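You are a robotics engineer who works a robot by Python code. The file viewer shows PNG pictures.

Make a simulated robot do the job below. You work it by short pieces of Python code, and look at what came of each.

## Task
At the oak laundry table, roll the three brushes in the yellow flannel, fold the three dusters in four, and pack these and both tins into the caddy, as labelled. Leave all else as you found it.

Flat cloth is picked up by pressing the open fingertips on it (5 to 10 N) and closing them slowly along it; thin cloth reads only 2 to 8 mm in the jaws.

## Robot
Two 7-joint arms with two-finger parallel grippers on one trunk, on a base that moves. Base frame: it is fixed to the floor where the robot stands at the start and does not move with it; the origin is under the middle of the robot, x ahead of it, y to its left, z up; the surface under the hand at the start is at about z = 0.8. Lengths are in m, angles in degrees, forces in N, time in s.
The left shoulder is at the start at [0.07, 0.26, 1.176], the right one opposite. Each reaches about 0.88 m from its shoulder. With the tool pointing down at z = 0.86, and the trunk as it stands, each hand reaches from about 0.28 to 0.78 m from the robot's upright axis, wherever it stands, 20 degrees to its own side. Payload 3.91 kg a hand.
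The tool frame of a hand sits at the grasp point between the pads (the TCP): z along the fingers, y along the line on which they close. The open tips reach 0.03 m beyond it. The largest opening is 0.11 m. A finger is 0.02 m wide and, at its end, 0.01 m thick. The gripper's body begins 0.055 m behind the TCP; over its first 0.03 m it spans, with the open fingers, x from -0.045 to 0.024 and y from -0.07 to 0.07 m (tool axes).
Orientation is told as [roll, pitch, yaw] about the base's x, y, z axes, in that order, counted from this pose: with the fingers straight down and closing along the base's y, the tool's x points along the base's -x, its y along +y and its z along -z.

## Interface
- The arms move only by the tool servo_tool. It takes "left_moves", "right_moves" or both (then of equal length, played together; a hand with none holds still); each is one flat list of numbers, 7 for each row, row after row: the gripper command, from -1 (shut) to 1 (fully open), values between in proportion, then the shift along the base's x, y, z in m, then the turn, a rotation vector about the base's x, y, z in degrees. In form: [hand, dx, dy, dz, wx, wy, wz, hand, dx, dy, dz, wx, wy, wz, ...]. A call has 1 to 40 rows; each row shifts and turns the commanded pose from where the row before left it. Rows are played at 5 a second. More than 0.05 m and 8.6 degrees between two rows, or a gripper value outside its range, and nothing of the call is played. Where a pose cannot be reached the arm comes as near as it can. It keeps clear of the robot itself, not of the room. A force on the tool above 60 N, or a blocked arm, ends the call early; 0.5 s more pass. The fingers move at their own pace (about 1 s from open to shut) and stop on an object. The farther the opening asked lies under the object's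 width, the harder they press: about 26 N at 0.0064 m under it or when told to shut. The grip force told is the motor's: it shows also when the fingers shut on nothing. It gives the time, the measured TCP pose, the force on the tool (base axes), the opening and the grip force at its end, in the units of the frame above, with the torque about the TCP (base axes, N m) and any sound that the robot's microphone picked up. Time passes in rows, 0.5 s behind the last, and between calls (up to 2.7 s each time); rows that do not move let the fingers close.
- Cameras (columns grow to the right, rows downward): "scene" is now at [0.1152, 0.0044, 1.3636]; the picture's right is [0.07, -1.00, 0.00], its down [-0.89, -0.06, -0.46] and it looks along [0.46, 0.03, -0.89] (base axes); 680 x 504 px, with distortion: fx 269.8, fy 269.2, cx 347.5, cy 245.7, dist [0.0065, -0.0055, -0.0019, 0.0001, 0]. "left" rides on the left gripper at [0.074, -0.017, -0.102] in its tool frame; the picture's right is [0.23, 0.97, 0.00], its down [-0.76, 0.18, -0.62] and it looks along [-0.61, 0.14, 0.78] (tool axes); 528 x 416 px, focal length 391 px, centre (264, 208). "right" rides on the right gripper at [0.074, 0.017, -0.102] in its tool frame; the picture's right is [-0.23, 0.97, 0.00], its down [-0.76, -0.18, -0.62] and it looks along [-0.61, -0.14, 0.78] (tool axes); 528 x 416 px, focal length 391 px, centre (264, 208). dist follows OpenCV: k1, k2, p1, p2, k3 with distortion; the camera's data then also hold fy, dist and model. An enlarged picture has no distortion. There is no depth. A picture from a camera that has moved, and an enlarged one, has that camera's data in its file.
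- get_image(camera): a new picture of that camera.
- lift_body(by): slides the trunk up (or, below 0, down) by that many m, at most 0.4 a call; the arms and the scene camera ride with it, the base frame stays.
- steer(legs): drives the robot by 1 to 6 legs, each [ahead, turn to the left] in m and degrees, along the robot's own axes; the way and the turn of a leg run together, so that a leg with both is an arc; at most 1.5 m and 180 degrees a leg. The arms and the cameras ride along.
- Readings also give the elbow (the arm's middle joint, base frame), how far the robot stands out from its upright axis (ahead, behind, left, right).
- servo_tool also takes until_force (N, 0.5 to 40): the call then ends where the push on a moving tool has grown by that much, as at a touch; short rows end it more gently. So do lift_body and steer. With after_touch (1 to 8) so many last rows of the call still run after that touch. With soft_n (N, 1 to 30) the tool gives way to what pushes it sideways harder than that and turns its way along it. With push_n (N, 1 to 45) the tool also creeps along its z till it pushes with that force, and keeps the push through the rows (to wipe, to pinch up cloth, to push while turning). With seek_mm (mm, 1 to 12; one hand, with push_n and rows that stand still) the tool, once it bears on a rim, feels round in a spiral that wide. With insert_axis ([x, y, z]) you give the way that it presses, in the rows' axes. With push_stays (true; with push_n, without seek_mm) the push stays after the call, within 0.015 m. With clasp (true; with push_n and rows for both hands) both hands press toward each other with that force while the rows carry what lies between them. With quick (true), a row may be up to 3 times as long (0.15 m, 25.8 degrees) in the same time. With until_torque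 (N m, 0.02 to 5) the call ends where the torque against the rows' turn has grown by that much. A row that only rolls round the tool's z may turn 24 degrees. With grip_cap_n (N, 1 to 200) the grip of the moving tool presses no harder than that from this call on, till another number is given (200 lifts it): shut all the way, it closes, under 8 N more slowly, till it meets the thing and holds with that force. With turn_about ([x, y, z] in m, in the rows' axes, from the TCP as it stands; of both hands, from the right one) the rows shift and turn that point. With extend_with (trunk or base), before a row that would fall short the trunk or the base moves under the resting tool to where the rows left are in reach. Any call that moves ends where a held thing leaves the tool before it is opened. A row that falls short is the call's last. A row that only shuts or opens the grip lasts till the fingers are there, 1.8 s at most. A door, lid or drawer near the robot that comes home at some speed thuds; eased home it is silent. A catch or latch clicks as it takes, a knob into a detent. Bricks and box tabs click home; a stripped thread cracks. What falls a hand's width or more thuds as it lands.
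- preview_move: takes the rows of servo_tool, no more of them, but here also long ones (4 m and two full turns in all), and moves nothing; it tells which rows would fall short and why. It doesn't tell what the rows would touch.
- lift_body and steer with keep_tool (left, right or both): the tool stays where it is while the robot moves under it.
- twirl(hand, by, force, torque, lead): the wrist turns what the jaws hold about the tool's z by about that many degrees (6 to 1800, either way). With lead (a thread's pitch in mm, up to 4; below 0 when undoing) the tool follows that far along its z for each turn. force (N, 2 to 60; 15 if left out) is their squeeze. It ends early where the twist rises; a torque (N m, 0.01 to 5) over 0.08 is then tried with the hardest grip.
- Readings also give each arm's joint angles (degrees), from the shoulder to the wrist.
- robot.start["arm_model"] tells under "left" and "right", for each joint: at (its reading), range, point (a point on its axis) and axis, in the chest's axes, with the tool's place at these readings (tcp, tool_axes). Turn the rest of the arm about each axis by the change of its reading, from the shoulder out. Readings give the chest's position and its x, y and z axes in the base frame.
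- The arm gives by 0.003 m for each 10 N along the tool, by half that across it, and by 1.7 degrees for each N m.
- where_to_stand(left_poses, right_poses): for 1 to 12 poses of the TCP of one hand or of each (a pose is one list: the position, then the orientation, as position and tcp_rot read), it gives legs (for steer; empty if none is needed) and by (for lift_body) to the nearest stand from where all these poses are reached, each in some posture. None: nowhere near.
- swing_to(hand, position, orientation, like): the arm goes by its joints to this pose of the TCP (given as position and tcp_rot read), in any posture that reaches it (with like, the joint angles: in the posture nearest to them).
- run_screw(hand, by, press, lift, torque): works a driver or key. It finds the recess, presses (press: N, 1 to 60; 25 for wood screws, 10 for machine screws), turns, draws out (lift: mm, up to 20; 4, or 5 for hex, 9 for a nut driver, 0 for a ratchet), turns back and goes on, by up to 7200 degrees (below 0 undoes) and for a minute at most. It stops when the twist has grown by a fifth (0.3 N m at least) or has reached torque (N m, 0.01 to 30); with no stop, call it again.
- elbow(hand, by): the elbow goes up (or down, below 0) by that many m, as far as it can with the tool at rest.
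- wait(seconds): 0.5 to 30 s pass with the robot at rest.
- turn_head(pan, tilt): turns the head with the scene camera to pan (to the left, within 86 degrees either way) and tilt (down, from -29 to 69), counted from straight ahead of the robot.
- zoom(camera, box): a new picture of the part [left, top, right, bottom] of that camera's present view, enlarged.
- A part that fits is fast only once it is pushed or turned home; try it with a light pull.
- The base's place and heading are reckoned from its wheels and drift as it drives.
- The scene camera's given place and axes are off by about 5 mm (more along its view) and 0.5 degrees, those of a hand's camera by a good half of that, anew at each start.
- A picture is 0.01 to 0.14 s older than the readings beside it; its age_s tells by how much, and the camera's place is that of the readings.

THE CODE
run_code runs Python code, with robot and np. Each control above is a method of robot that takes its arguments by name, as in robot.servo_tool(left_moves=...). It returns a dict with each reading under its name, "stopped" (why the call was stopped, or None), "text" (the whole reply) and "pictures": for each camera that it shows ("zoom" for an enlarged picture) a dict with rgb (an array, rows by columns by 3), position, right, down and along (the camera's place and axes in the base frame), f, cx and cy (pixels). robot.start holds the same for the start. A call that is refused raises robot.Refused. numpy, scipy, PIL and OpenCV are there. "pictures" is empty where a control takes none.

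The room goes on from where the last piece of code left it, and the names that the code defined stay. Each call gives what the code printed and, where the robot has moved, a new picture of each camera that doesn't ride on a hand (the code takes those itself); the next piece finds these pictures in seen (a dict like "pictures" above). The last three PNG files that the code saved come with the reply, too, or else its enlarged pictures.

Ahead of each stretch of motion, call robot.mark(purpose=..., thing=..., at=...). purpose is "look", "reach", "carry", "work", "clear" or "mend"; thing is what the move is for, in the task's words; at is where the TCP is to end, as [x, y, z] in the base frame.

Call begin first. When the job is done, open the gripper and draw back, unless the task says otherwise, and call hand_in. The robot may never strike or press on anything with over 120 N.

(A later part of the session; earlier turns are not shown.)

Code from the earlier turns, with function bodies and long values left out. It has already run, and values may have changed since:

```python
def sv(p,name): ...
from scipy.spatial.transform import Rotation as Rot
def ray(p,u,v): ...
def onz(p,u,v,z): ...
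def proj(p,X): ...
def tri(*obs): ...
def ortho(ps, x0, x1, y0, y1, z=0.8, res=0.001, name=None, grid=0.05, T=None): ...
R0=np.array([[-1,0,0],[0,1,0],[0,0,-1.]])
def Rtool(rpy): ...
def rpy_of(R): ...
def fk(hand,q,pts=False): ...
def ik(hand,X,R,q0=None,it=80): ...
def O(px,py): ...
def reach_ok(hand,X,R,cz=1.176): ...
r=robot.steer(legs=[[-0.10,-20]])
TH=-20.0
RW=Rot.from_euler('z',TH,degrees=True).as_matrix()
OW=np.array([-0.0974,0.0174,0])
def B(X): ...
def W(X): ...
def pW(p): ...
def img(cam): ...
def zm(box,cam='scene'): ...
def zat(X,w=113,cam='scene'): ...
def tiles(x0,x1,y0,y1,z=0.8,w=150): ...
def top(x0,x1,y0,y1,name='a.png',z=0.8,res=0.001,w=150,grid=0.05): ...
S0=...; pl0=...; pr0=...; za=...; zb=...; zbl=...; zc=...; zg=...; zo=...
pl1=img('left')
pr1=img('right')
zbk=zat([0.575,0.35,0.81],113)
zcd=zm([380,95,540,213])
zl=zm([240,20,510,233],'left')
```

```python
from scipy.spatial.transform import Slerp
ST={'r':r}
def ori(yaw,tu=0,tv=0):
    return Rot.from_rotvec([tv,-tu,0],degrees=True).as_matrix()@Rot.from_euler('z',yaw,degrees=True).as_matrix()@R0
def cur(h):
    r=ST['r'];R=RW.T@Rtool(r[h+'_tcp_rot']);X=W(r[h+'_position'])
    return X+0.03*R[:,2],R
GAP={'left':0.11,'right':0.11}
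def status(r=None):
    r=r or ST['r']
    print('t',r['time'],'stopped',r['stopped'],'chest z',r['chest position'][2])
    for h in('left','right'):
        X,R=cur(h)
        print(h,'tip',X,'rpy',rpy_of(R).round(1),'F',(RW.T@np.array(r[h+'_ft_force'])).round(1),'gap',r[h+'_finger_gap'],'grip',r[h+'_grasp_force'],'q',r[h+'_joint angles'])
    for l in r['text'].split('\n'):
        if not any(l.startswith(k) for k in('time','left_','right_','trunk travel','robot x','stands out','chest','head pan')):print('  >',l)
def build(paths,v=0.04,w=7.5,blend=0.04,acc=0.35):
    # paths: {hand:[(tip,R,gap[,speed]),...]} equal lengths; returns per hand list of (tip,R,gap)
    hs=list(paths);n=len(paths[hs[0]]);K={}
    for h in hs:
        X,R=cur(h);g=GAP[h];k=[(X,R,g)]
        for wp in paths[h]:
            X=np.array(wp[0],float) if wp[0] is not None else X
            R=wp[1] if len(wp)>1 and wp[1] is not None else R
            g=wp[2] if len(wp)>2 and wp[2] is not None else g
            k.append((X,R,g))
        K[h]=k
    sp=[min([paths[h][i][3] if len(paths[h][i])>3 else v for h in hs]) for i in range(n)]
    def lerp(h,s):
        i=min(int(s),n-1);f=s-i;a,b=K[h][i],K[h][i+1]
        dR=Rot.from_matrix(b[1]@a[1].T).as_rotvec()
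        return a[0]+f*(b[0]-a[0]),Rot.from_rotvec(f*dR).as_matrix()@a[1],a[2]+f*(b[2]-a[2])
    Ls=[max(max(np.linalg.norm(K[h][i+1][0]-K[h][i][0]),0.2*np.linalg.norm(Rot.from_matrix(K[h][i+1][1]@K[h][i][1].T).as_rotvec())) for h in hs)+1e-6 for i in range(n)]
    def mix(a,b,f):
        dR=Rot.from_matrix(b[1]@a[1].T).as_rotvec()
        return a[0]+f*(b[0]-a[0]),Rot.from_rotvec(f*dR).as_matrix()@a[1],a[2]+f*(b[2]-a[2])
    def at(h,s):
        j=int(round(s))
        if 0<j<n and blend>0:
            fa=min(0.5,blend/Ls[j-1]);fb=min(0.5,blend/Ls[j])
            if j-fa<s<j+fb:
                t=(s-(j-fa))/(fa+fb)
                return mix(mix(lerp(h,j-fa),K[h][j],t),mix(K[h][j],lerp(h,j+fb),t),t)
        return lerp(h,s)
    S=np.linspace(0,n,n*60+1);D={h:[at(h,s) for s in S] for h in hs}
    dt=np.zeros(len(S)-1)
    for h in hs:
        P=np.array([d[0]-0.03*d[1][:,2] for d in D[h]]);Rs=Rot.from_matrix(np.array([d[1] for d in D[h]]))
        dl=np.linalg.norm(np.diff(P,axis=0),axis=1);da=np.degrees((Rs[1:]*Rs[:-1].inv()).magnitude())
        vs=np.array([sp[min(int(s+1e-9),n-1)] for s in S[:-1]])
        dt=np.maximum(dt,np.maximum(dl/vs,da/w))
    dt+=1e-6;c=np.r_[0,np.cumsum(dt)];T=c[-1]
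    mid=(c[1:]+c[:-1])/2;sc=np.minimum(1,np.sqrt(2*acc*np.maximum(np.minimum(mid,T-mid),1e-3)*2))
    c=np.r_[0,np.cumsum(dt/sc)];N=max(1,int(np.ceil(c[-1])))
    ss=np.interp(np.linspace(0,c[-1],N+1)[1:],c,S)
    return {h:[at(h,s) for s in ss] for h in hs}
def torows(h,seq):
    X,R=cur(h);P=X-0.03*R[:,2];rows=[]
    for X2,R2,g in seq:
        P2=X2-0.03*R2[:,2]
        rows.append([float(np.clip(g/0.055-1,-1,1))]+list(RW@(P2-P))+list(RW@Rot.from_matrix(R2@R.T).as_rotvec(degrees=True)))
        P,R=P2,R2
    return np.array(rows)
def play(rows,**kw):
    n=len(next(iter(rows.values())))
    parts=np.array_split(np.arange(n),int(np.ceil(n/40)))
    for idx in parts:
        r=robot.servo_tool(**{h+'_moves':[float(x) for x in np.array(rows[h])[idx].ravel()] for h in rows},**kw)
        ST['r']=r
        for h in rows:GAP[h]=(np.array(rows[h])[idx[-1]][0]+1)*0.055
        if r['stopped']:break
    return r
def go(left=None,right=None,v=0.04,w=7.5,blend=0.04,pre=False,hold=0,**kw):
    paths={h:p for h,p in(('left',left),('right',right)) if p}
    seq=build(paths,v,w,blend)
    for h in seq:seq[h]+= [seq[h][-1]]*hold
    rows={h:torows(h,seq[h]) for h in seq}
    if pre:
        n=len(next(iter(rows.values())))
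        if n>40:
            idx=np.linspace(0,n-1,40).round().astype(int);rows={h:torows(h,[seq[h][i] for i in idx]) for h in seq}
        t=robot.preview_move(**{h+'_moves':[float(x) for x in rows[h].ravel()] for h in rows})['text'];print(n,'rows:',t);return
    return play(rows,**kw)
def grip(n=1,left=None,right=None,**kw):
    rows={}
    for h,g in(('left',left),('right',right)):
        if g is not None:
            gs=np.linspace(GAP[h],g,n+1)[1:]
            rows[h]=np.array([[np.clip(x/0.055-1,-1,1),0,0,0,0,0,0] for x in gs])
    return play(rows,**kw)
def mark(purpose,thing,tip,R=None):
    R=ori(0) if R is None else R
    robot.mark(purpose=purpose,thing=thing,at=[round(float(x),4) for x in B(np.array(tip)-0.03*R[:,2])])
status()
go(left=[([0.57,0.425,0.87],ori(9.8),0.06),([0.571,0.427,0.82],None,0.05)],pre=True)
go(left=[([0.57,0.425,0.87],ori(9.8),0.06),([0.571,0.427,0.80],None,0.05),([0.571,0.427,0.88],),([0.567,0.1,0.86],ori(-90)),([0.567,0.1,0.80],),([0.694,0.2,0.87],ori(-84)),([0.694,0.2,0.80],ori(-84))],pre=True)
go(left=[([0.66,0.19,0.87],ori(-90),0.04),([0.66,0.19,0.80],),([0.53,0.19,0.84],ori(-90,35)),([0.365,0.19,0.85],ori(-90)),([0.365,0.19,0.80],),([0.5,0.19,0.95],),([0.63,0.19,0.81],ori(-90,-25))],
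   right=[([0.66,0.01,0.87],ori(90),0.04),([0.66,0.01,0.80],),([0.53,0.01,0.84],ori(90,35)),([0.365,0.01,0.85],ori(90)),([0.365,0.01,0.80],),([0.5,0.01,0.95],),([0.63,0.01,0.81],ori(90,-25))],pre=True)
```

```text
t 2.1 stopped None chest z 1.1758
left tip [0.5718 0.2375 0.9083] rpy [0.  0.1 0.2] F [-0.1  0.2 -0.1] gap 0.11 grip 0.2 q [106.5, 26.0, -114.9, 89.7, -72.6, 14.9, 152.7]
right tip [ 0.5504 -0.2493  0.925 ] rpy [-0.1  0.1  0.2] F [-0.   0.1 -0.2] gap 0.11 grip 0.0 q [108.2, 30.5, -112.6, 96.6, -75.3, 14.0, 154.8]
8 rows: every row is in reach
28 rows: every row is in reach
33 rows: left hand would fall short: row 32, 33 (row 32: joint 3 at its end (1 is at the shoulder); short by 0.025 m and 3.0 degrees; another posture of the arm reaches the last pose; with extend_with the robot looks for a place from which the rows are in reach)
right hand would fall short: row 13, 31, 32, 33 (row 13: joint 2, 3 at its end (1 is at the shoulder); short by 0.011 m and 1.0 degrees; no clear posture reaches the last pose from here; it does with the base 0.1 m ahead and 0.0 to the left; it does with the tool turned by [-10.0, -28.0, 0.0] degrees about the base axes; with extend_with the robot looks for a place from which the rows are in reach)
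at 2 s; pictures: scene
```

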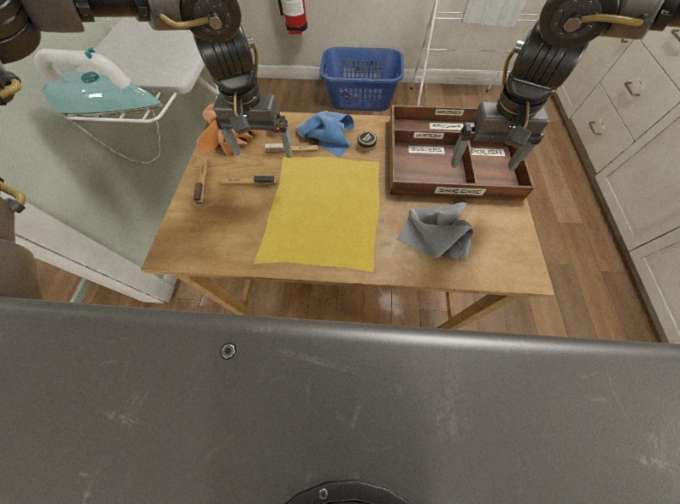

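```python
mark('reach','brown brush',[0.571,0.427,0.803])
go(left=[([0.571,0.41,0.89],ori(8),0.06),([0.571,0.427,0.84],ori(9.8),0.045)])
status()
p=img('left');sv(p,'a.png');ortho(p,0.46,0.68,0.33,0.52,z=0.812,res=0.0003,name='b.png',grid=0.02);
```

```text
t 4.0 stopped None chest z 1.1762
left tip [0.5703 0.4269 0.8403] rpy [0.  0.  9.7] F [-0.2  0.2  0. ] gap 0.0452 grip 0.1 q [101.0, 43.2, -121.7, 79.5, -67.6, 12.1, 135.9]
right tip [ 0.5497 -0.2499  0.9254] rpy [-0.1  0.1  0.2] F [ 0.2  0.1 -0.3] gap 0.11 grip 0.0 q [108.1, 30.5, -112.6, 96.6, -75.3, 14.0, 154.8]
  > left joints allow a turn about the tool's z of: [310.0, -40.0]
at 4 s; pictures: scene, a.png, b.png
```

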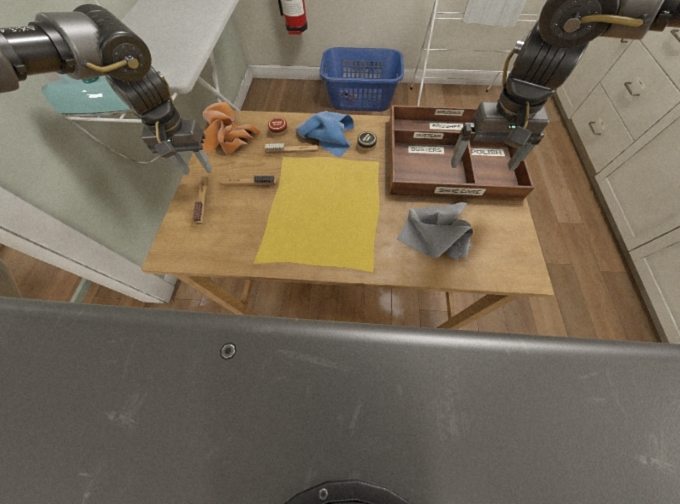

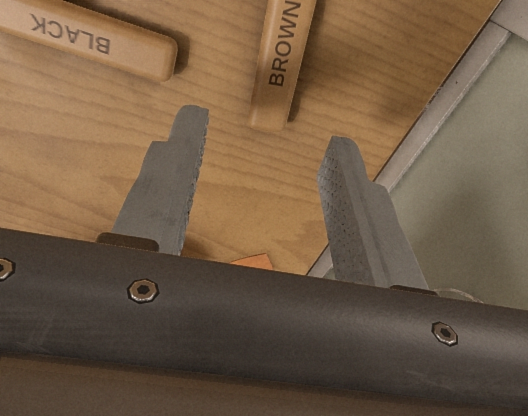

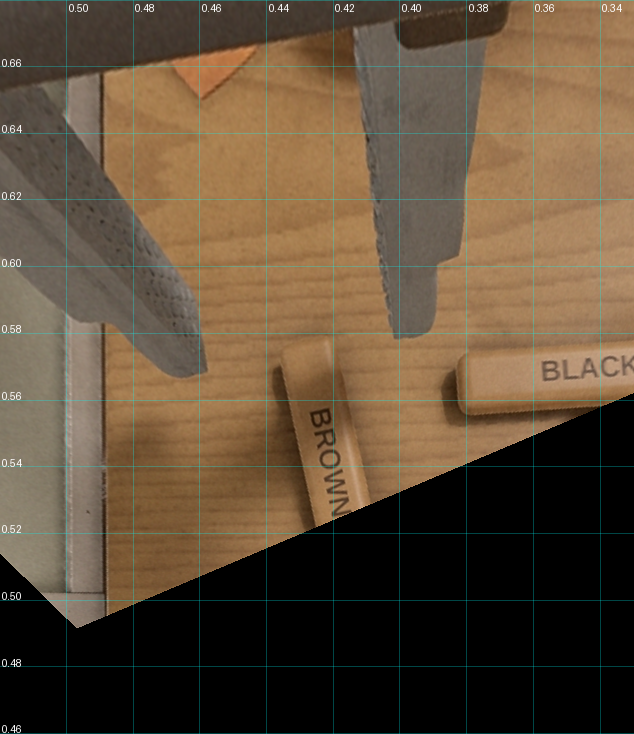

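```python
zb2=zat([0.55,0.40,0.81],130);sv(zb2,'a.png')
ortho(zb2,0.40,0.72,0.3,0.52,z=0.812,res=0.0004,name='b.png',grid=0.02);
T2=top(0.28,0.92,-0.56,0.54,name='c.png')
print(ST['r']['text'])
```

```text
time: 4.0
left_position: [0.5845, 0.2235, 0.8703]
left_tcp_rot: [0.0, 0.0, -10.3]
left_ft_force: [-0.1, 0.2, 0.0]
left_torque: [-0.02, -0.01, 0.01]
left_finger_gap: 0.0452
left_grasp_force: 0.1
left_joint angles: [101.0, 43.2, -121.7, 79.5, -67.6, 12.1, 135.9]
left_elbow: [0.411, 0.366, 1.216]
right_position: [0.3338, -0.4054, 0.9554]
right_tcp_rot: [-0.1, 0.1, -19.8]
right_ft_force: [0.2, 0.0, -0.3]
right_torque: [0.0, 0.03, 0.0]
right_finger_gap: 0.11
right_grasp_force: 0.0
right_joint angles: [108.1, 30.5, -112.6, 96.6, -75.3, 14.0, 154.8]
right_elbow: [0.131, -0.519, 1.271]
left joints allow a turn about the tool's z of: [310.0, -40.0]
trunk travel left (down, up): [-0.686, 0.254]
robot x, y, heading: [-0.096, 0.0121, -20.1]
stands out: [0.63, 0.28, 0.58, 0.51]
chest position: [-0.0983, 0.0172, 1.1762]
chest axes: [[0.9411, -0.3381, 0.0], [0.3381, 0.9411, 0.0], [0.0, 0.0, 1.0]]
head pan, tilt: [3.9, 62.7]
at 4 s; pictures: a.png, b.png, c.png
```

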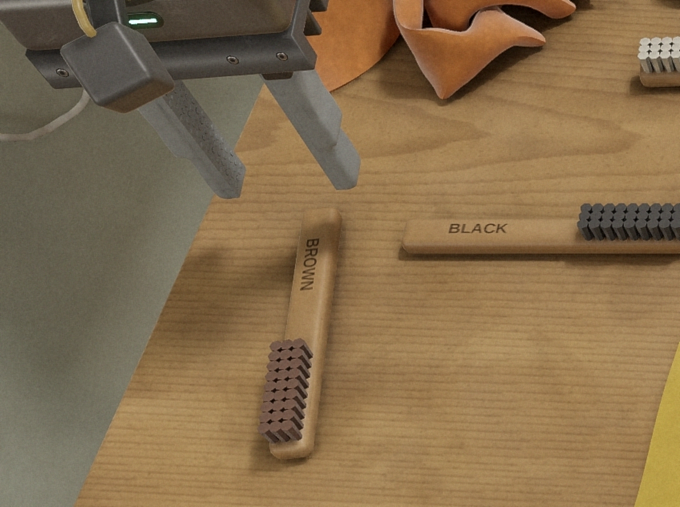

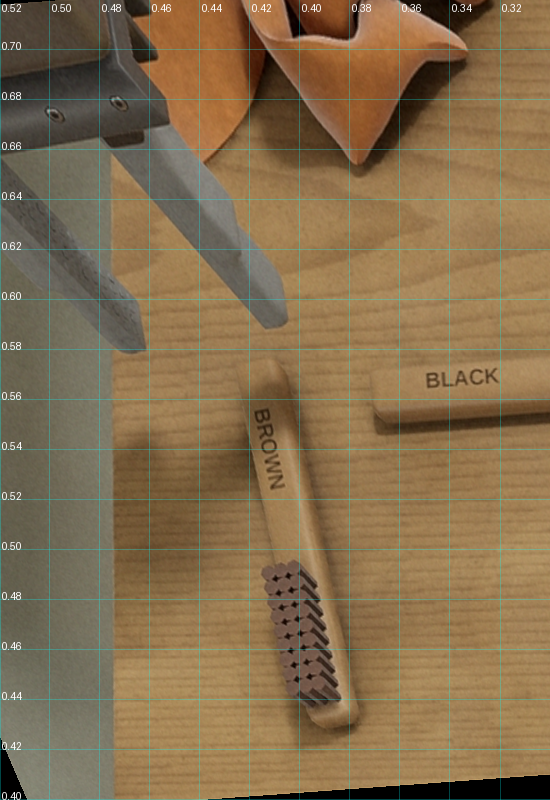

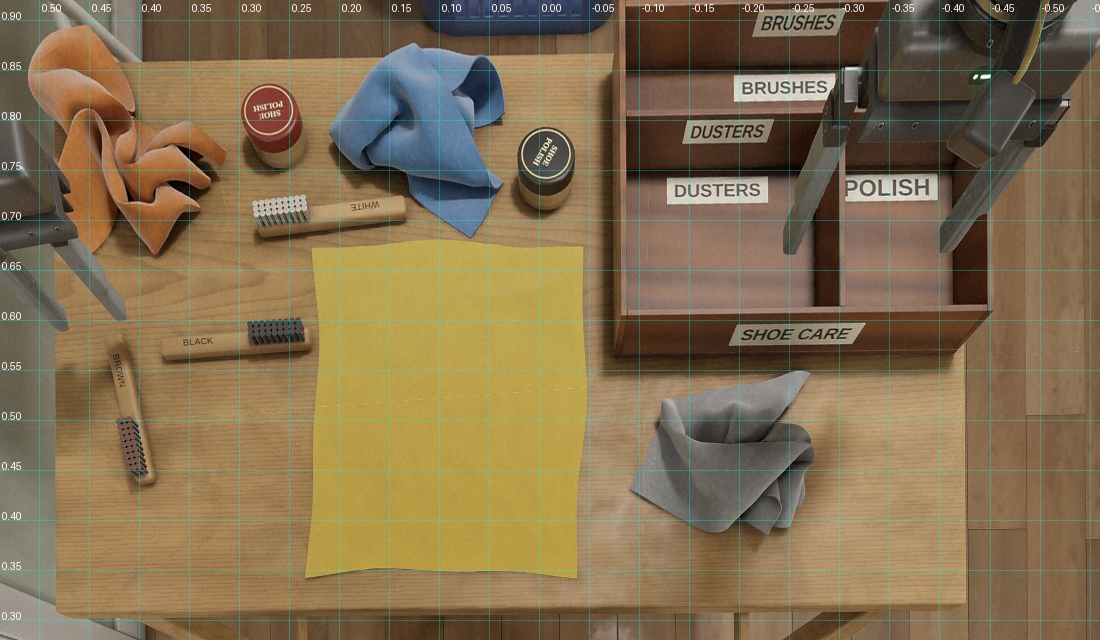

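```python
mark('reach','brown brush',[0.515,0.415,0.80])
go(left=[([0.52,0.416,0.838],),([0.515,0.415,0.808],ori(9.8),0.042)],blend=0.02)
p=img('left');sv(p,'a.png')
go(left=[([0.515,0.415,0.785],None,None,0.003)],until_force=2.5)
status()
p2=img('left');sv(p2,'b.png')
```

```text
t 7.0 stopped stopped in row 6 (left hand): the force on the tool changed by as much as was asked; the commanded pose now lies on the row's line, as far along as the tool got chest z 1.1753
left tip [0.5152 0.4144 0.8002] rpy [0.  0.  9.7] F [-0.6  0.4  0.5] gap 0.0422 grip 0.0 q [98.3, 48.7, -122.3, 93.7, -63.8, 3.8, 143.8]
right tip [ 0.5498 -0.2497  0.9252] rpy [-0.1  0.1  0.2] F [-0.1 -0.  -0.3] gap 0.11 grip 0.1 q [108.2, 30.5, -112.6, 96.6, -75.3, 14.1, 154.8]
  > left joints allow a turn about the tool's z of: [320.0, -30.0]
  > stopped in row 6 (left hand): the force on the tool changed by as much as was asked; the commanded pose now lies on the row's line, as far along as the tool got
at 7 s; pictures: scene, a.png, b.png
```

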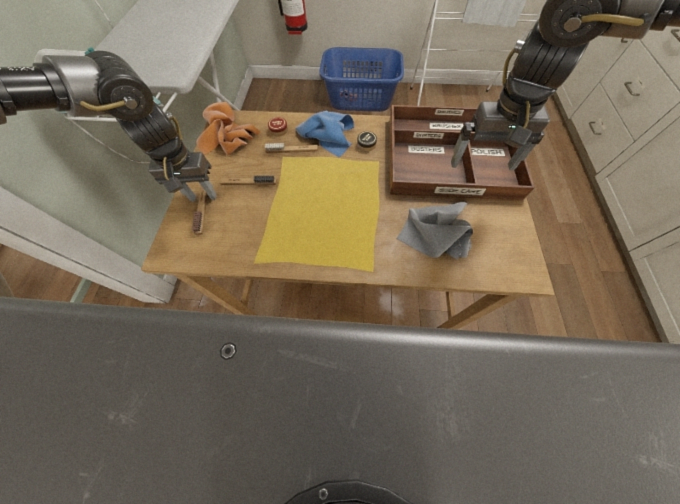

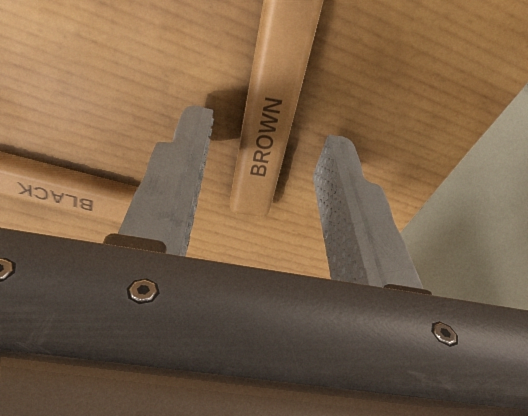

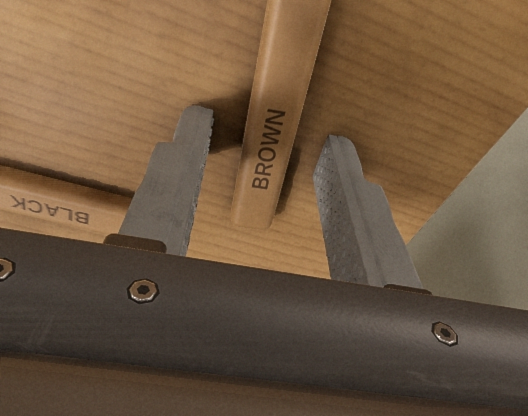

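```python
print('B letter',tri((zl,417,159),(p2,83,218)),'K',tri((zl,341,149),(p2,20,199)))
ortho(p2,0.44,0.62,0.30,0.48,z=0.81,res=0.0003,name='a.png',grid=0.02);
ortho(pl1,0.44,0.62,0.30,0.48,z=0.81,res=0.0003,name='b.png',grid=0.02);
zf=zat([0.515,0.415,0.82],113);sv(zf,'c.png')
X,R=cur('left');g=ST['r']['left_finger_gap']
for s in(1,-1):
  for sx in(1,-1):
    P=X+s*g/2*R[:,1]+sx*0.01*R[:,0];print(P,proj(zf,P),proj(p2,P))
```

```text
B letter (array([0.5685, 0.3554, 0.8111]), [0.0004, 0.0004]) K (array([0.5711, 0.3309, 0.8089]), [0.0004, 0.0004])
[0.5018 0.4335 0.8002] [[308.4575 302.6437]] [[329.2759 135.2445]]
[0.5215 0.4369 0.8002] [[316.2035 265.0839]] [[313.1259 178.1207]]
[0.5089 0.3919 0.8002] [[409.3842 294.8798]] [[218.3278 111.3525]]
[0.5286 0.3953 0.8002] [[415.7999 257.5205]] [[210.3388 157.7967]]
at 7 s; pictures: a.png, b.png, c.png
```

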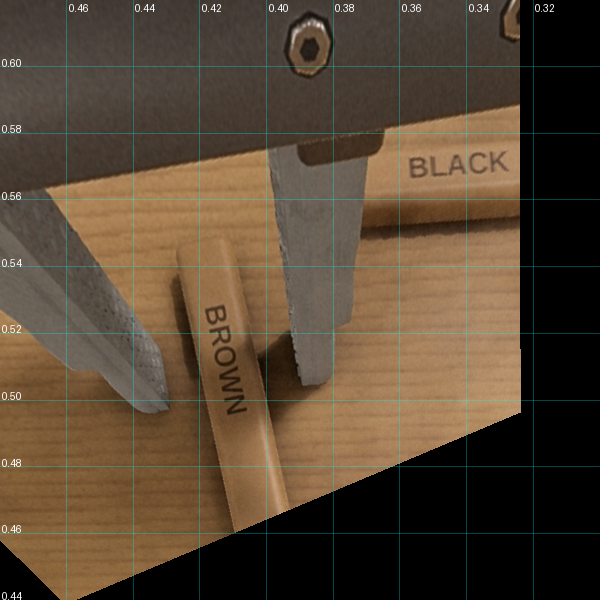

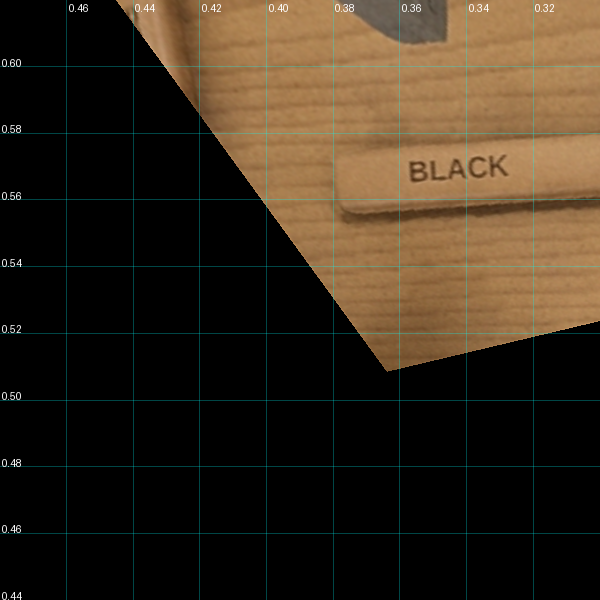

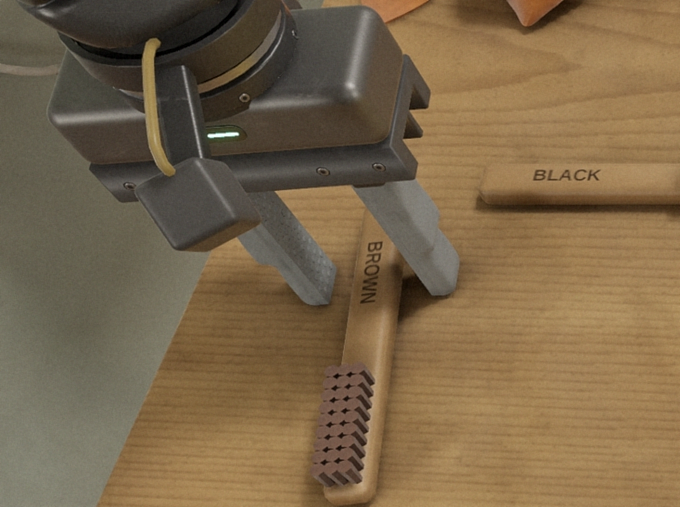

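```python
print(onz(p,250,212,0.81),onz(p2,252,226,0.81))
CAL=[(zf,[0.5018,0.4335,0.8002],(327,304)),(zf,[0.5089,0.3919,0.8002],(432,295))]
mark('reach','brown brush',[0.515,0.414,0.801])
go(left=[([0.515,0.4135,0.8012],None,0.034)])
grip(1,left=0.008,grip_cap_n=25)
status()
p=img('left');ortho(p,0.44,0.62,0.33,0.48,z=0.81,res=0.0003,name='a.png',grid=0.02);
zf=zat([0.50,0.415,0.82],113);sv(zf,'b.png')
```

```text
[0.547  0.4203 0.81  ] [0.5472 0.4206 0.81  ]
t 8.5 stopped None chest z 1.1754
left tip [0.5148 0.4136 0.801 ] rpy [0.  0.  9.7] F [0.  0.2 0.3] gap 0.0177 grip 23.6 q [98.4, 48.8, -122.2, 94.0, -63.9, 3.7, 144.0]
right tip [ 0.5499 -0.2497  0.9253] rpy [-0.1  0.1  0.2] F [ 0.2 -0.  -0.3] gap 0.11 grip 0.0 q [108.2, 30.5, -112.6, 96.6, -75.3, 14.1, 154.8]
  > left joints allow a turn about the tool's z of: [320.0, -30.0]
at 9 s; pictures: scene, a.png, b.png
```

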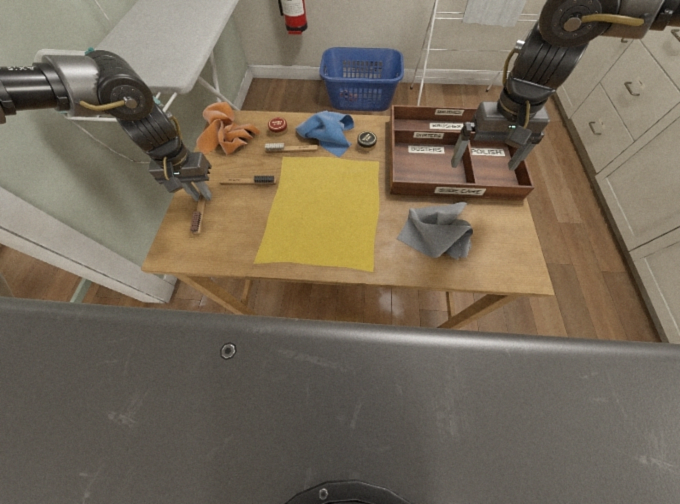

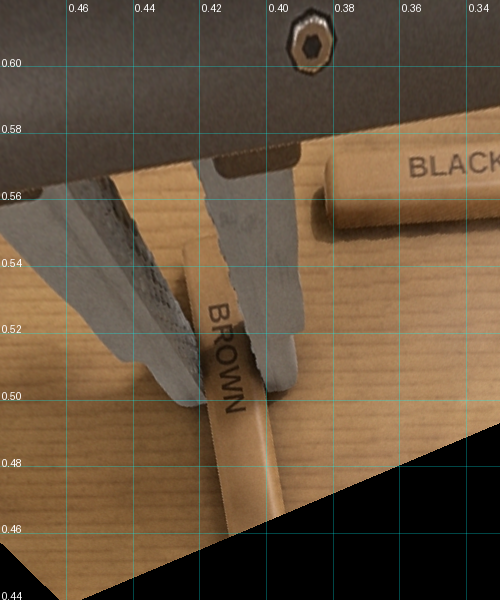

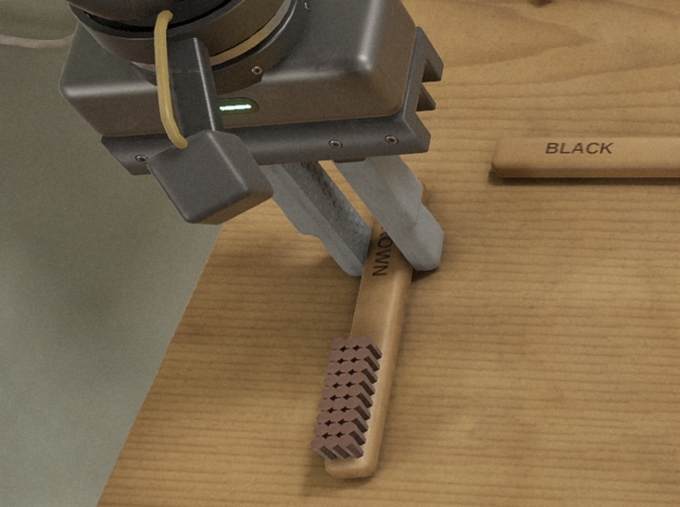

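```python
mark('carry','brown brush',[0.567,0.071,0.803])
go(left=[([0.515,0.405,0.865],ori(5)),([0.567,0.09,0.865],ori(-88)),([0.567,0.071,0.825],ori(-90)),([0.567,0.071,0.8035],None,None,0.015)])
status()
p=img('left');ortho(p,0.46,0.70,-0.06,0.26,z=0.812,res=0.0004,name='a.png',grid=0.02);
zf=zat([0.567,0.1,0.82],130);sv(zf,'b.png')
```

```text
t 12.5 stopped None chest z 1.1751
left tip [0.567  0.0712 0.8035] rpy [  0.1   0.  -89.8] F [ 0.1  0.1 -0.3] gap 0.0177 grip 24.2 q [97.5, 1.9, -123.4, 77.6, -58.9, 14.0, 77.4]
right tip [ 0.55   -0.2499  0.9252] rpy [0.  0.1 0.2] F [-0.1 -0.1 -0.1] gap 0.11 grip 0.0 q [108.2, 30.5, -112.5, 96.6, -75.3, 14.1, 154.8]
  > left joints allow a turn about the tool's z of: [260.0, -100.0]
at 12 s; pictures: scene, a.png, b.png
```

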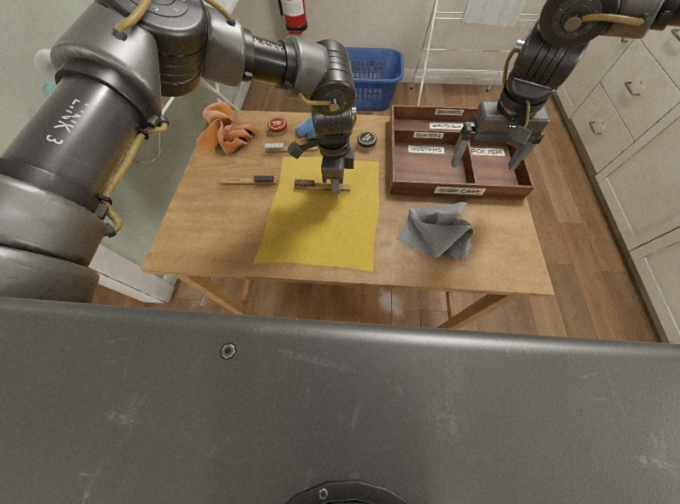

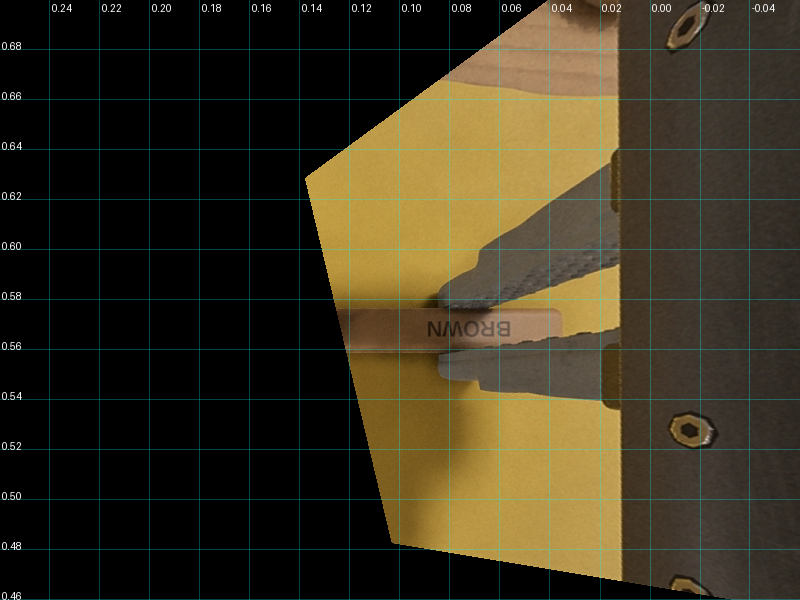

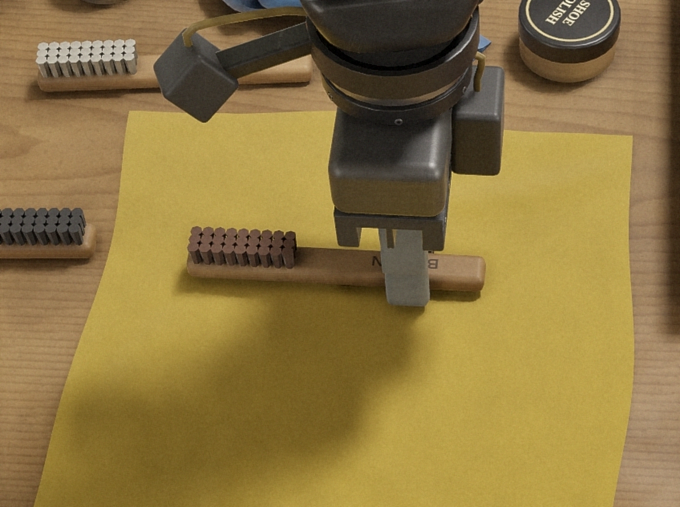

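```python
CAL.append((zf,[0.567-0.0089-0.01,0.0812,0.8035],(387,304)))
mark('clear','brown brush',[0.575,0.08,0.85])
grip(1,left=0.034)
mark('reach','white brush',[0.696,0.202,0.803])
go(left=[([0.569,0.073,0.855],None,0.036),([0.69,0.195,0.86],ori(-84),0.04),([0.696,0.202,0.83],ori(-83.7),0.038)],blend=0.03)
status()
p=img('left');ortho(p,0.62,0.78,0.1,0.32,z=0.81,res=0.0003,name='a.png',grid=0.02);
```

```text
t 15.3 stopped None chest z 1.1753
left tip [0.6958 0.2014 0.8304] rpy [ -0.2   0.  -83.8] F [-0.4  0.1 -0.1] gap 0.0395 grip 0.2 q [93.1, -1.2, -138.5, 32.8, -61.5, 41.3, 49.4]
right tip [ 0.5499 -0.2498  0.9253] rpy [-0.1  0.1  0.2] F [ 0.2 -0.3 -0.3] gap 0.11 grip 0.1 q [108.2, 30.5, -112.6, 96.6, -75.3, 14.1, 154.8]
  > left joints allow a turn about the tool's z of: [230.0, -130.0]
at 15 s; pictures: scene, a.png
```

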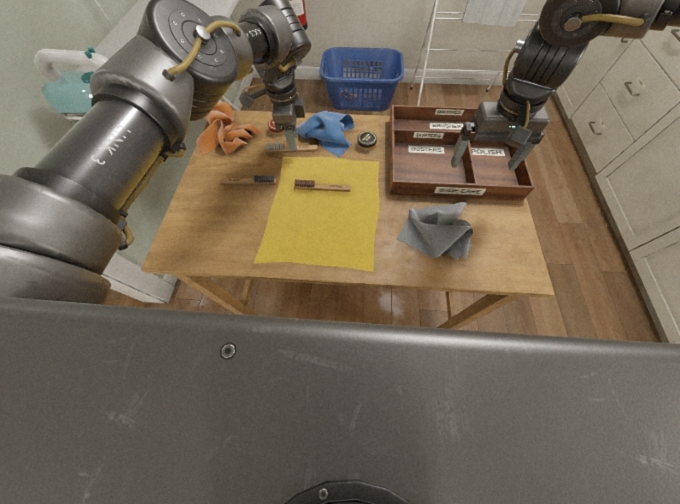

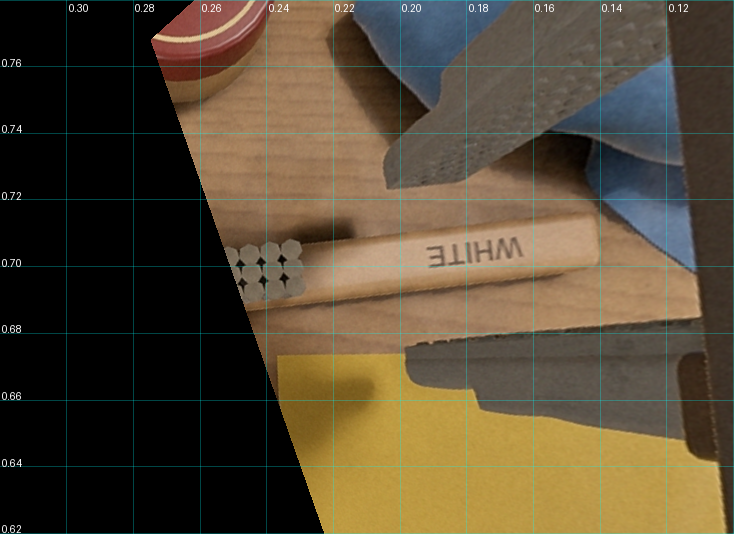

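```python
go(left=[([0.7005,0.2025,0.8025],ori(-83.7),0.034,0.02)])
grip(1,left=0.008)
status()
assert 0.015<ST['r']['left_finger_gap']<0.021
mark('carry','white brush',[0.5475,0.098,0.813])
go(left=[([0.697,0.20,0.855],),([0.552,0.102,0.86],ori(-90)),([0.5475,0.098,0.832],),([0.5475,0.098,0.8135],None,None,0.012)],blend=0.03)
status()
p=img('left');ortho(p,0.50,0.62,0.0,0.2,z=0.815,res=0.00025,name='a.png',grid=0.02);
zf=zat([0.567,0.1,0.82],113);sv(zf,'b.png')
```

```text
t 17.2 stopped None chest z 1.1753
left tip [0.7004 0.2027 0.8022] rpy [  0.2   0.1 -83.8] F [-0.1  0.1  0.1] gap 0.0175 grip 25.8 q [89.0, -3.2, -143.1, 27.1, -57.6, 44.5, 50.4]
right tip [ 0.5499 -0.2498  0.9252] rpy [-0.1  0.1  0.2] F [ 0.  -0.4 -0.1] gap 0.11 grip 0.1 q [108.2, 30.5, -112.6, 96.6, -75.3, 14.1, 154.8]
  > left joints allow a turn about the tool's z of: [230.0, -130.0]
t 19.5 stopped None chest z 1.1742
left tip [0.548  0.0982 0.8138] rpy [  0.1   0.  -90.1] F [-0.2 -0.1 -0.1] gap 0.0175 grip 26.1 q [95.4, 9.1, -114.3, 85.1, -67.0, 7.2, 76.0]
right tip [ 0.5502 -0.2498  0.9251] rpy [-0.1  0.1  0.2] F [-0.2  0.2 -0.4] gap 0.11 grip 0.1 q [108.3, 30.5, -112.5, 96.6, -75.4, 14.2, 154.8]
  > left joints allow a turn about the tool's z of: [260.0, -100.0]
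at 20 s; pictures: scene, a.png, b.png
```

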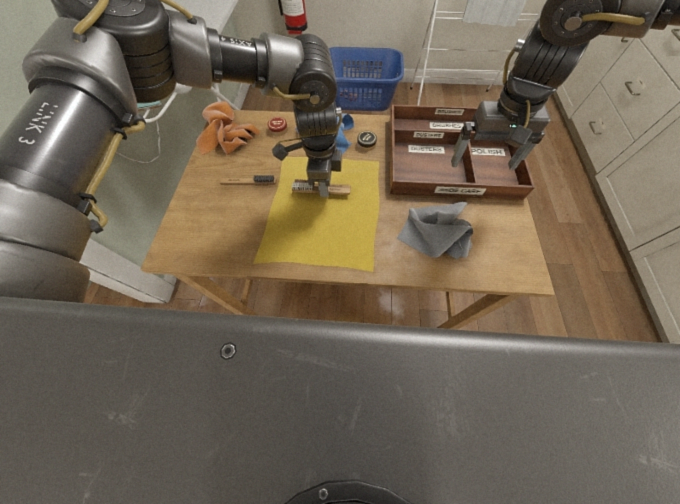

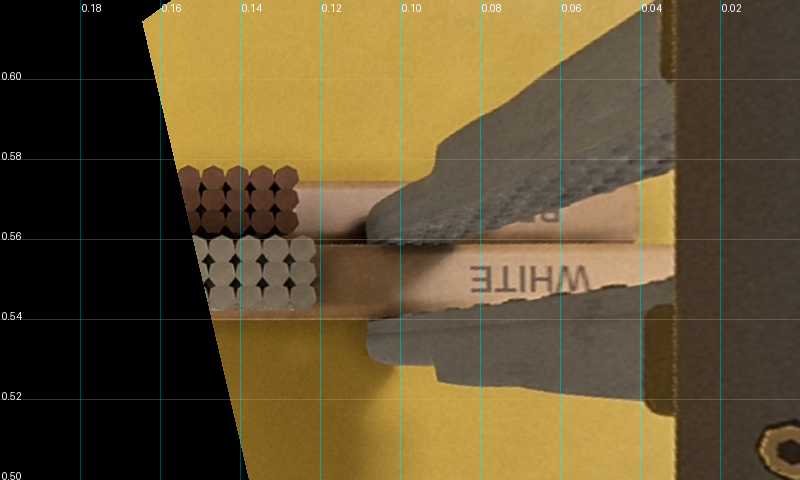

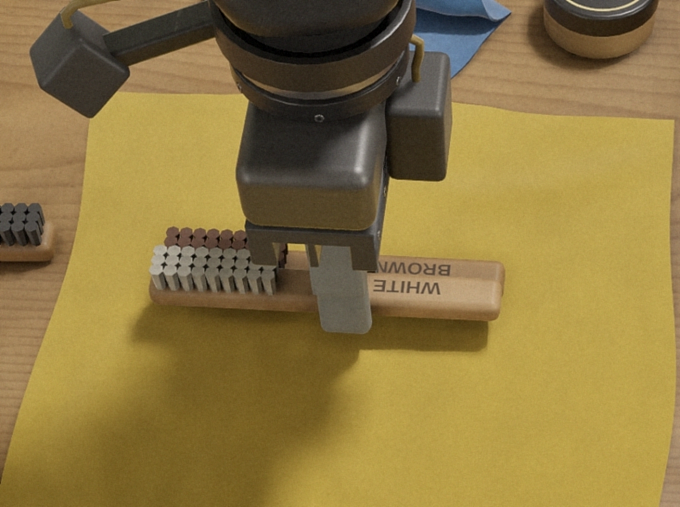

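```python
CAL.append((zf,[0.548-0.0088-0.01,0.1082,0.8138],(321,332)))
mark('clear','white brush',[0.55,0.10,0.855])
grip(2,left=0.028)
mark('reach','black brush',[0.572,0.312,0.802])
go(left=[([0.548,0.10,0.86],None,0.034),([0.571,0.305,0.862],ori(-86.5),0.04),([0.572,0.312,0.83],ori(-86.5),0.038)],blend=0.03)
status()
p=img('left');ortho(p,0.50,0.64,0.2,0.42,z=0.81,res=0.0003,name='a.png',grid=0.02);
zf=zat([0.567,0.12,0.82],113);sv(zf,'b.png')
```

```text
t 22.4 stopped None chest z 1.176
left tip [0.5727 0.3116 0.8305] rpy [ -0.3  -0.4 -86.6] F [ 0.   0.  -0.2] gap 0.0395 grip 0.1 q [99.7, 33.0, -120.4, 85.9, -65.3, 10.3, 56.1]
right tip [ 0.55   -0.2499  0.9252] rpy [0.  0.1 0.2] F [-0.2 -0.2 -0.3] gap 0.11 grip 0.1 q [108.1, 30.5, -112.6, 96.6, -75.3, 14.0, 154.8]
  > left joints allow a turn about the tool's z of: [240.0, -120.0]
at 22 s; pictures: scene, a.png, b.png
```

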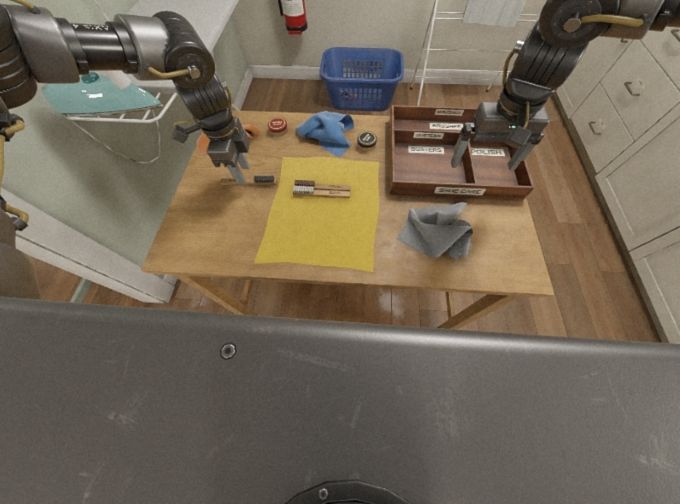

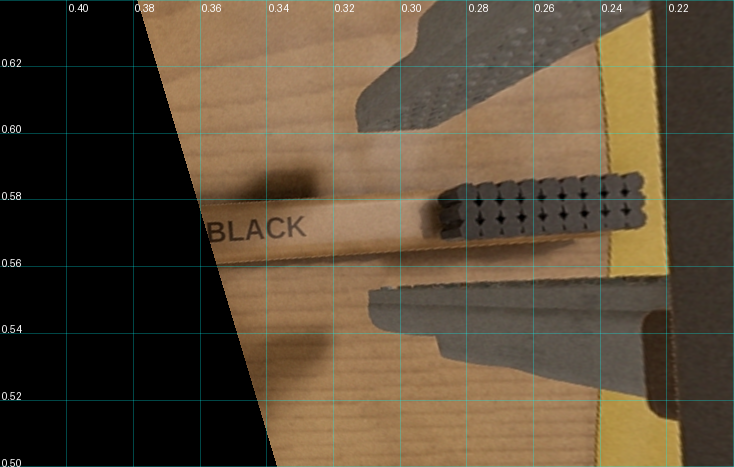

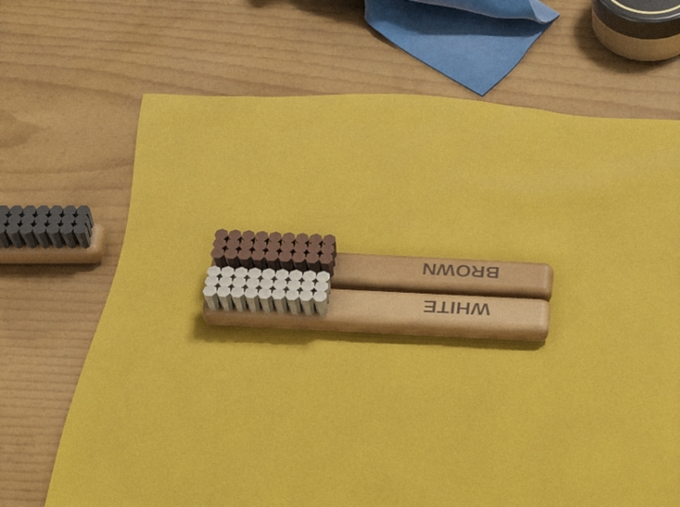

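```python
go(left=[([0.573,0.312,0.8015],ori(-86.5),0.034,0.02)])
grip(1,left=0.008)
status()
assert 0.015<ST['r']['left_finger_gap']<0.021
mark('carry','black brush',[0.5575,0.101,0.823])
go(left=[([0.572,0.31,0.868],),([0.5575,0.105,0.872],ori(-90,0,7.5)),([0.5575,0.101,0.842],),([0.5575,0.101,0.8235],None,None,0.012)],blend=0.03)
status()
p=img('left');sv(p,'a.png')
zf=zat([0.567,0.1,0.82],113);sv(zf,'b.png')
```

```text
t 24.1 stopped None chest z 1.176
left tip [0.5731 0.3124 0.8009] rpy [  0.1   0.1 -86.1] F [ 0.1 -0.2  0.3] gap 0.0175 grip 25.4 q [96.3, 32.4, -120.7, 84.3, -63.3, 7.7, 56.0]
right tip [ 0.5499 -0.2498  0.9253] rpy [-0.1  0.1  0.2] F [-0.1 -0.1  0. ] gap 0.11 grip 0.0 q [108.1, 30.5, -112.6, 96.6, -75.3, 14.0, 154.8]
  > left joints allow a turn about the tool's z of: [240.0, -120.0]
t 26.8 stopped None chest z 1.1752
left tip [0.5573 0.1011 0.8241] rpy [  0.2   7.6 -90. ] F [ 0.4 -0.3  0.4] gap 0.0175 grip 26.3 q [98.3, 2.1, -119.7, 79.6, -69.9, 11.4, 76.7]
right tip [ 0.5499 -0.2498  0.9252] rpy [-0.1  0.1  0.2] F [ 0.2 -0.  -0.2] gap 0.11 grip 0.0 q [108.2, 30.5, -112.6, 96.6, -75.3, 14.1, 154.8]
  > left joints allow a turn about the tool's z of: [260.0, -100.0]
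at 27 s; pictures: scene, a.png, b.png
```

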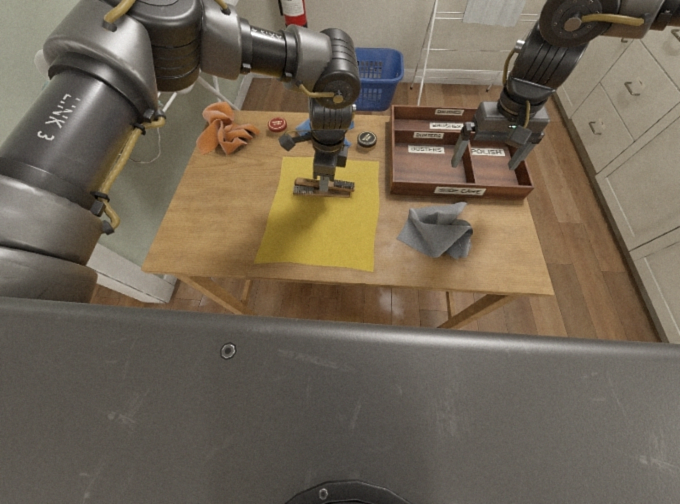

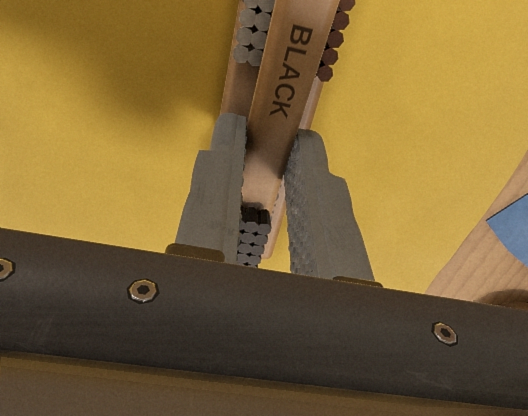

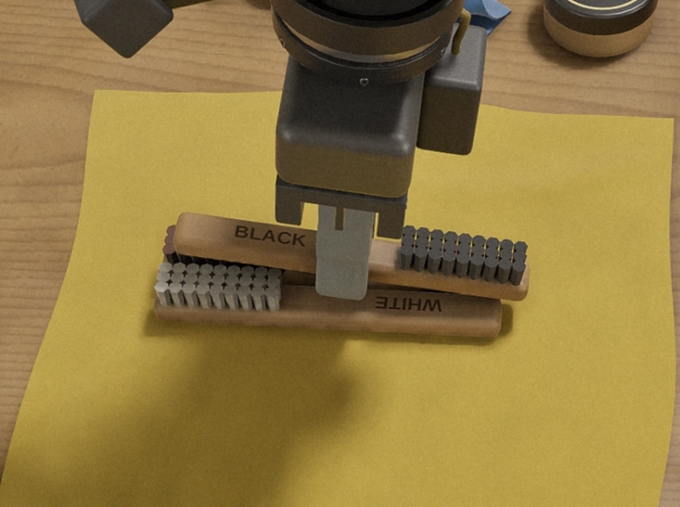

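```python
mark('clear','black brush',[0.565,0.11,0.88])
go(left=[([0.5573,0.1011,0.8225],)])
grip(2,left=0.032,grip_cap_n=200)
Lp=[([0.56,0.105,0.88],ori(-90,0,3),0.034),([0.65,0.193,0.875],ori(-90),0.032),([0.654,0.195,0.82],ori(-90),0.032)]
Rp=[([0.58,-0.16,0.92],ori(35),0.07),([0.65,0.0,0.885],ori(88),0.032),([0.653,0.005,0.82],ori(90),0.032)]
def arc(y,yaw):
    return [([0.64,y,0.801],ori(yaw),0),([0.625,y,0.845],ori(yaw,5),0),([0.585,y,0.865],ori(yaw,18)),([0.546,y,0.85],ori(yaw,30))]
go(left=Lp+arc(0.195,-90),right=Rp+arc(0.005,90),pre=True)
```

```text
19 rows: every row is in reach
at 28 s; pictures: scene
```

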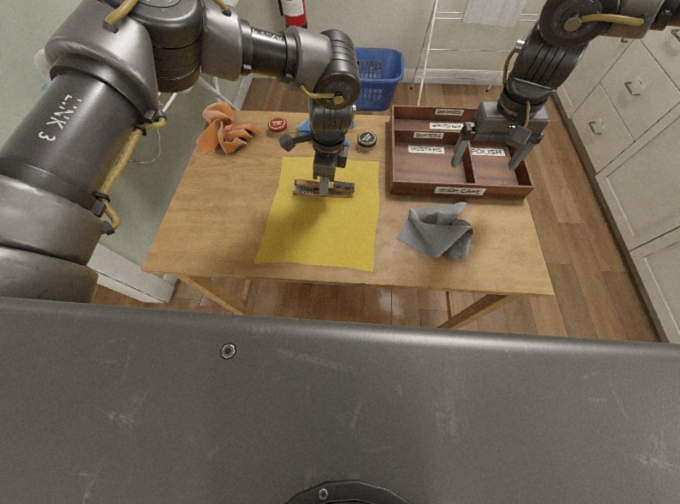

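```python
mark('reach','yellow flannel',[0.654,0.195,0.801])
go(left=Lp,right=Rp,blend=0.03)
status()
pl=img('left');pr=img('right')
ortho(pl,0.56,0.74,0.08,0.30,z=0.801,res=0.0003,name='a.png',grid=0.02);
ortho(pr,0.56,0.74,-0.1,0.12,z=0.801,res=0.0003,name='b.png',grid=0.02);
zf=zat([0.6,0.1,0.82],130);sv(zf,'c.png')
```

```text
t 31.3 stopped None chest z 1.1751
left tip [0.6536 0.1949 0.8196] rpy [ -0.3   0.  -90.3] F [-0.   0.1  0.2] gap 0.0315 grip 0.0 q [96.0, 8.2, -126.6, 56.1, -62.5, 24.4, 51.4]
right tip [0.6517 0.0053 0.8197] rpy [ 0.1  0.2 89.8] F [-0.1 -0.   0.4] gap 0.0323 grip 0.0 q [91.2, -22.6, -146.9, 28.3, -54.9, 48.6, 66.9]
  > left joints allow a turn about the tool's z of: [240.0, -130.0]
  > right joints allow a turn about the tool's z of: [110.0, -240.0]
at 31 s; pictures: scene, a.png, b.png, c.png
```

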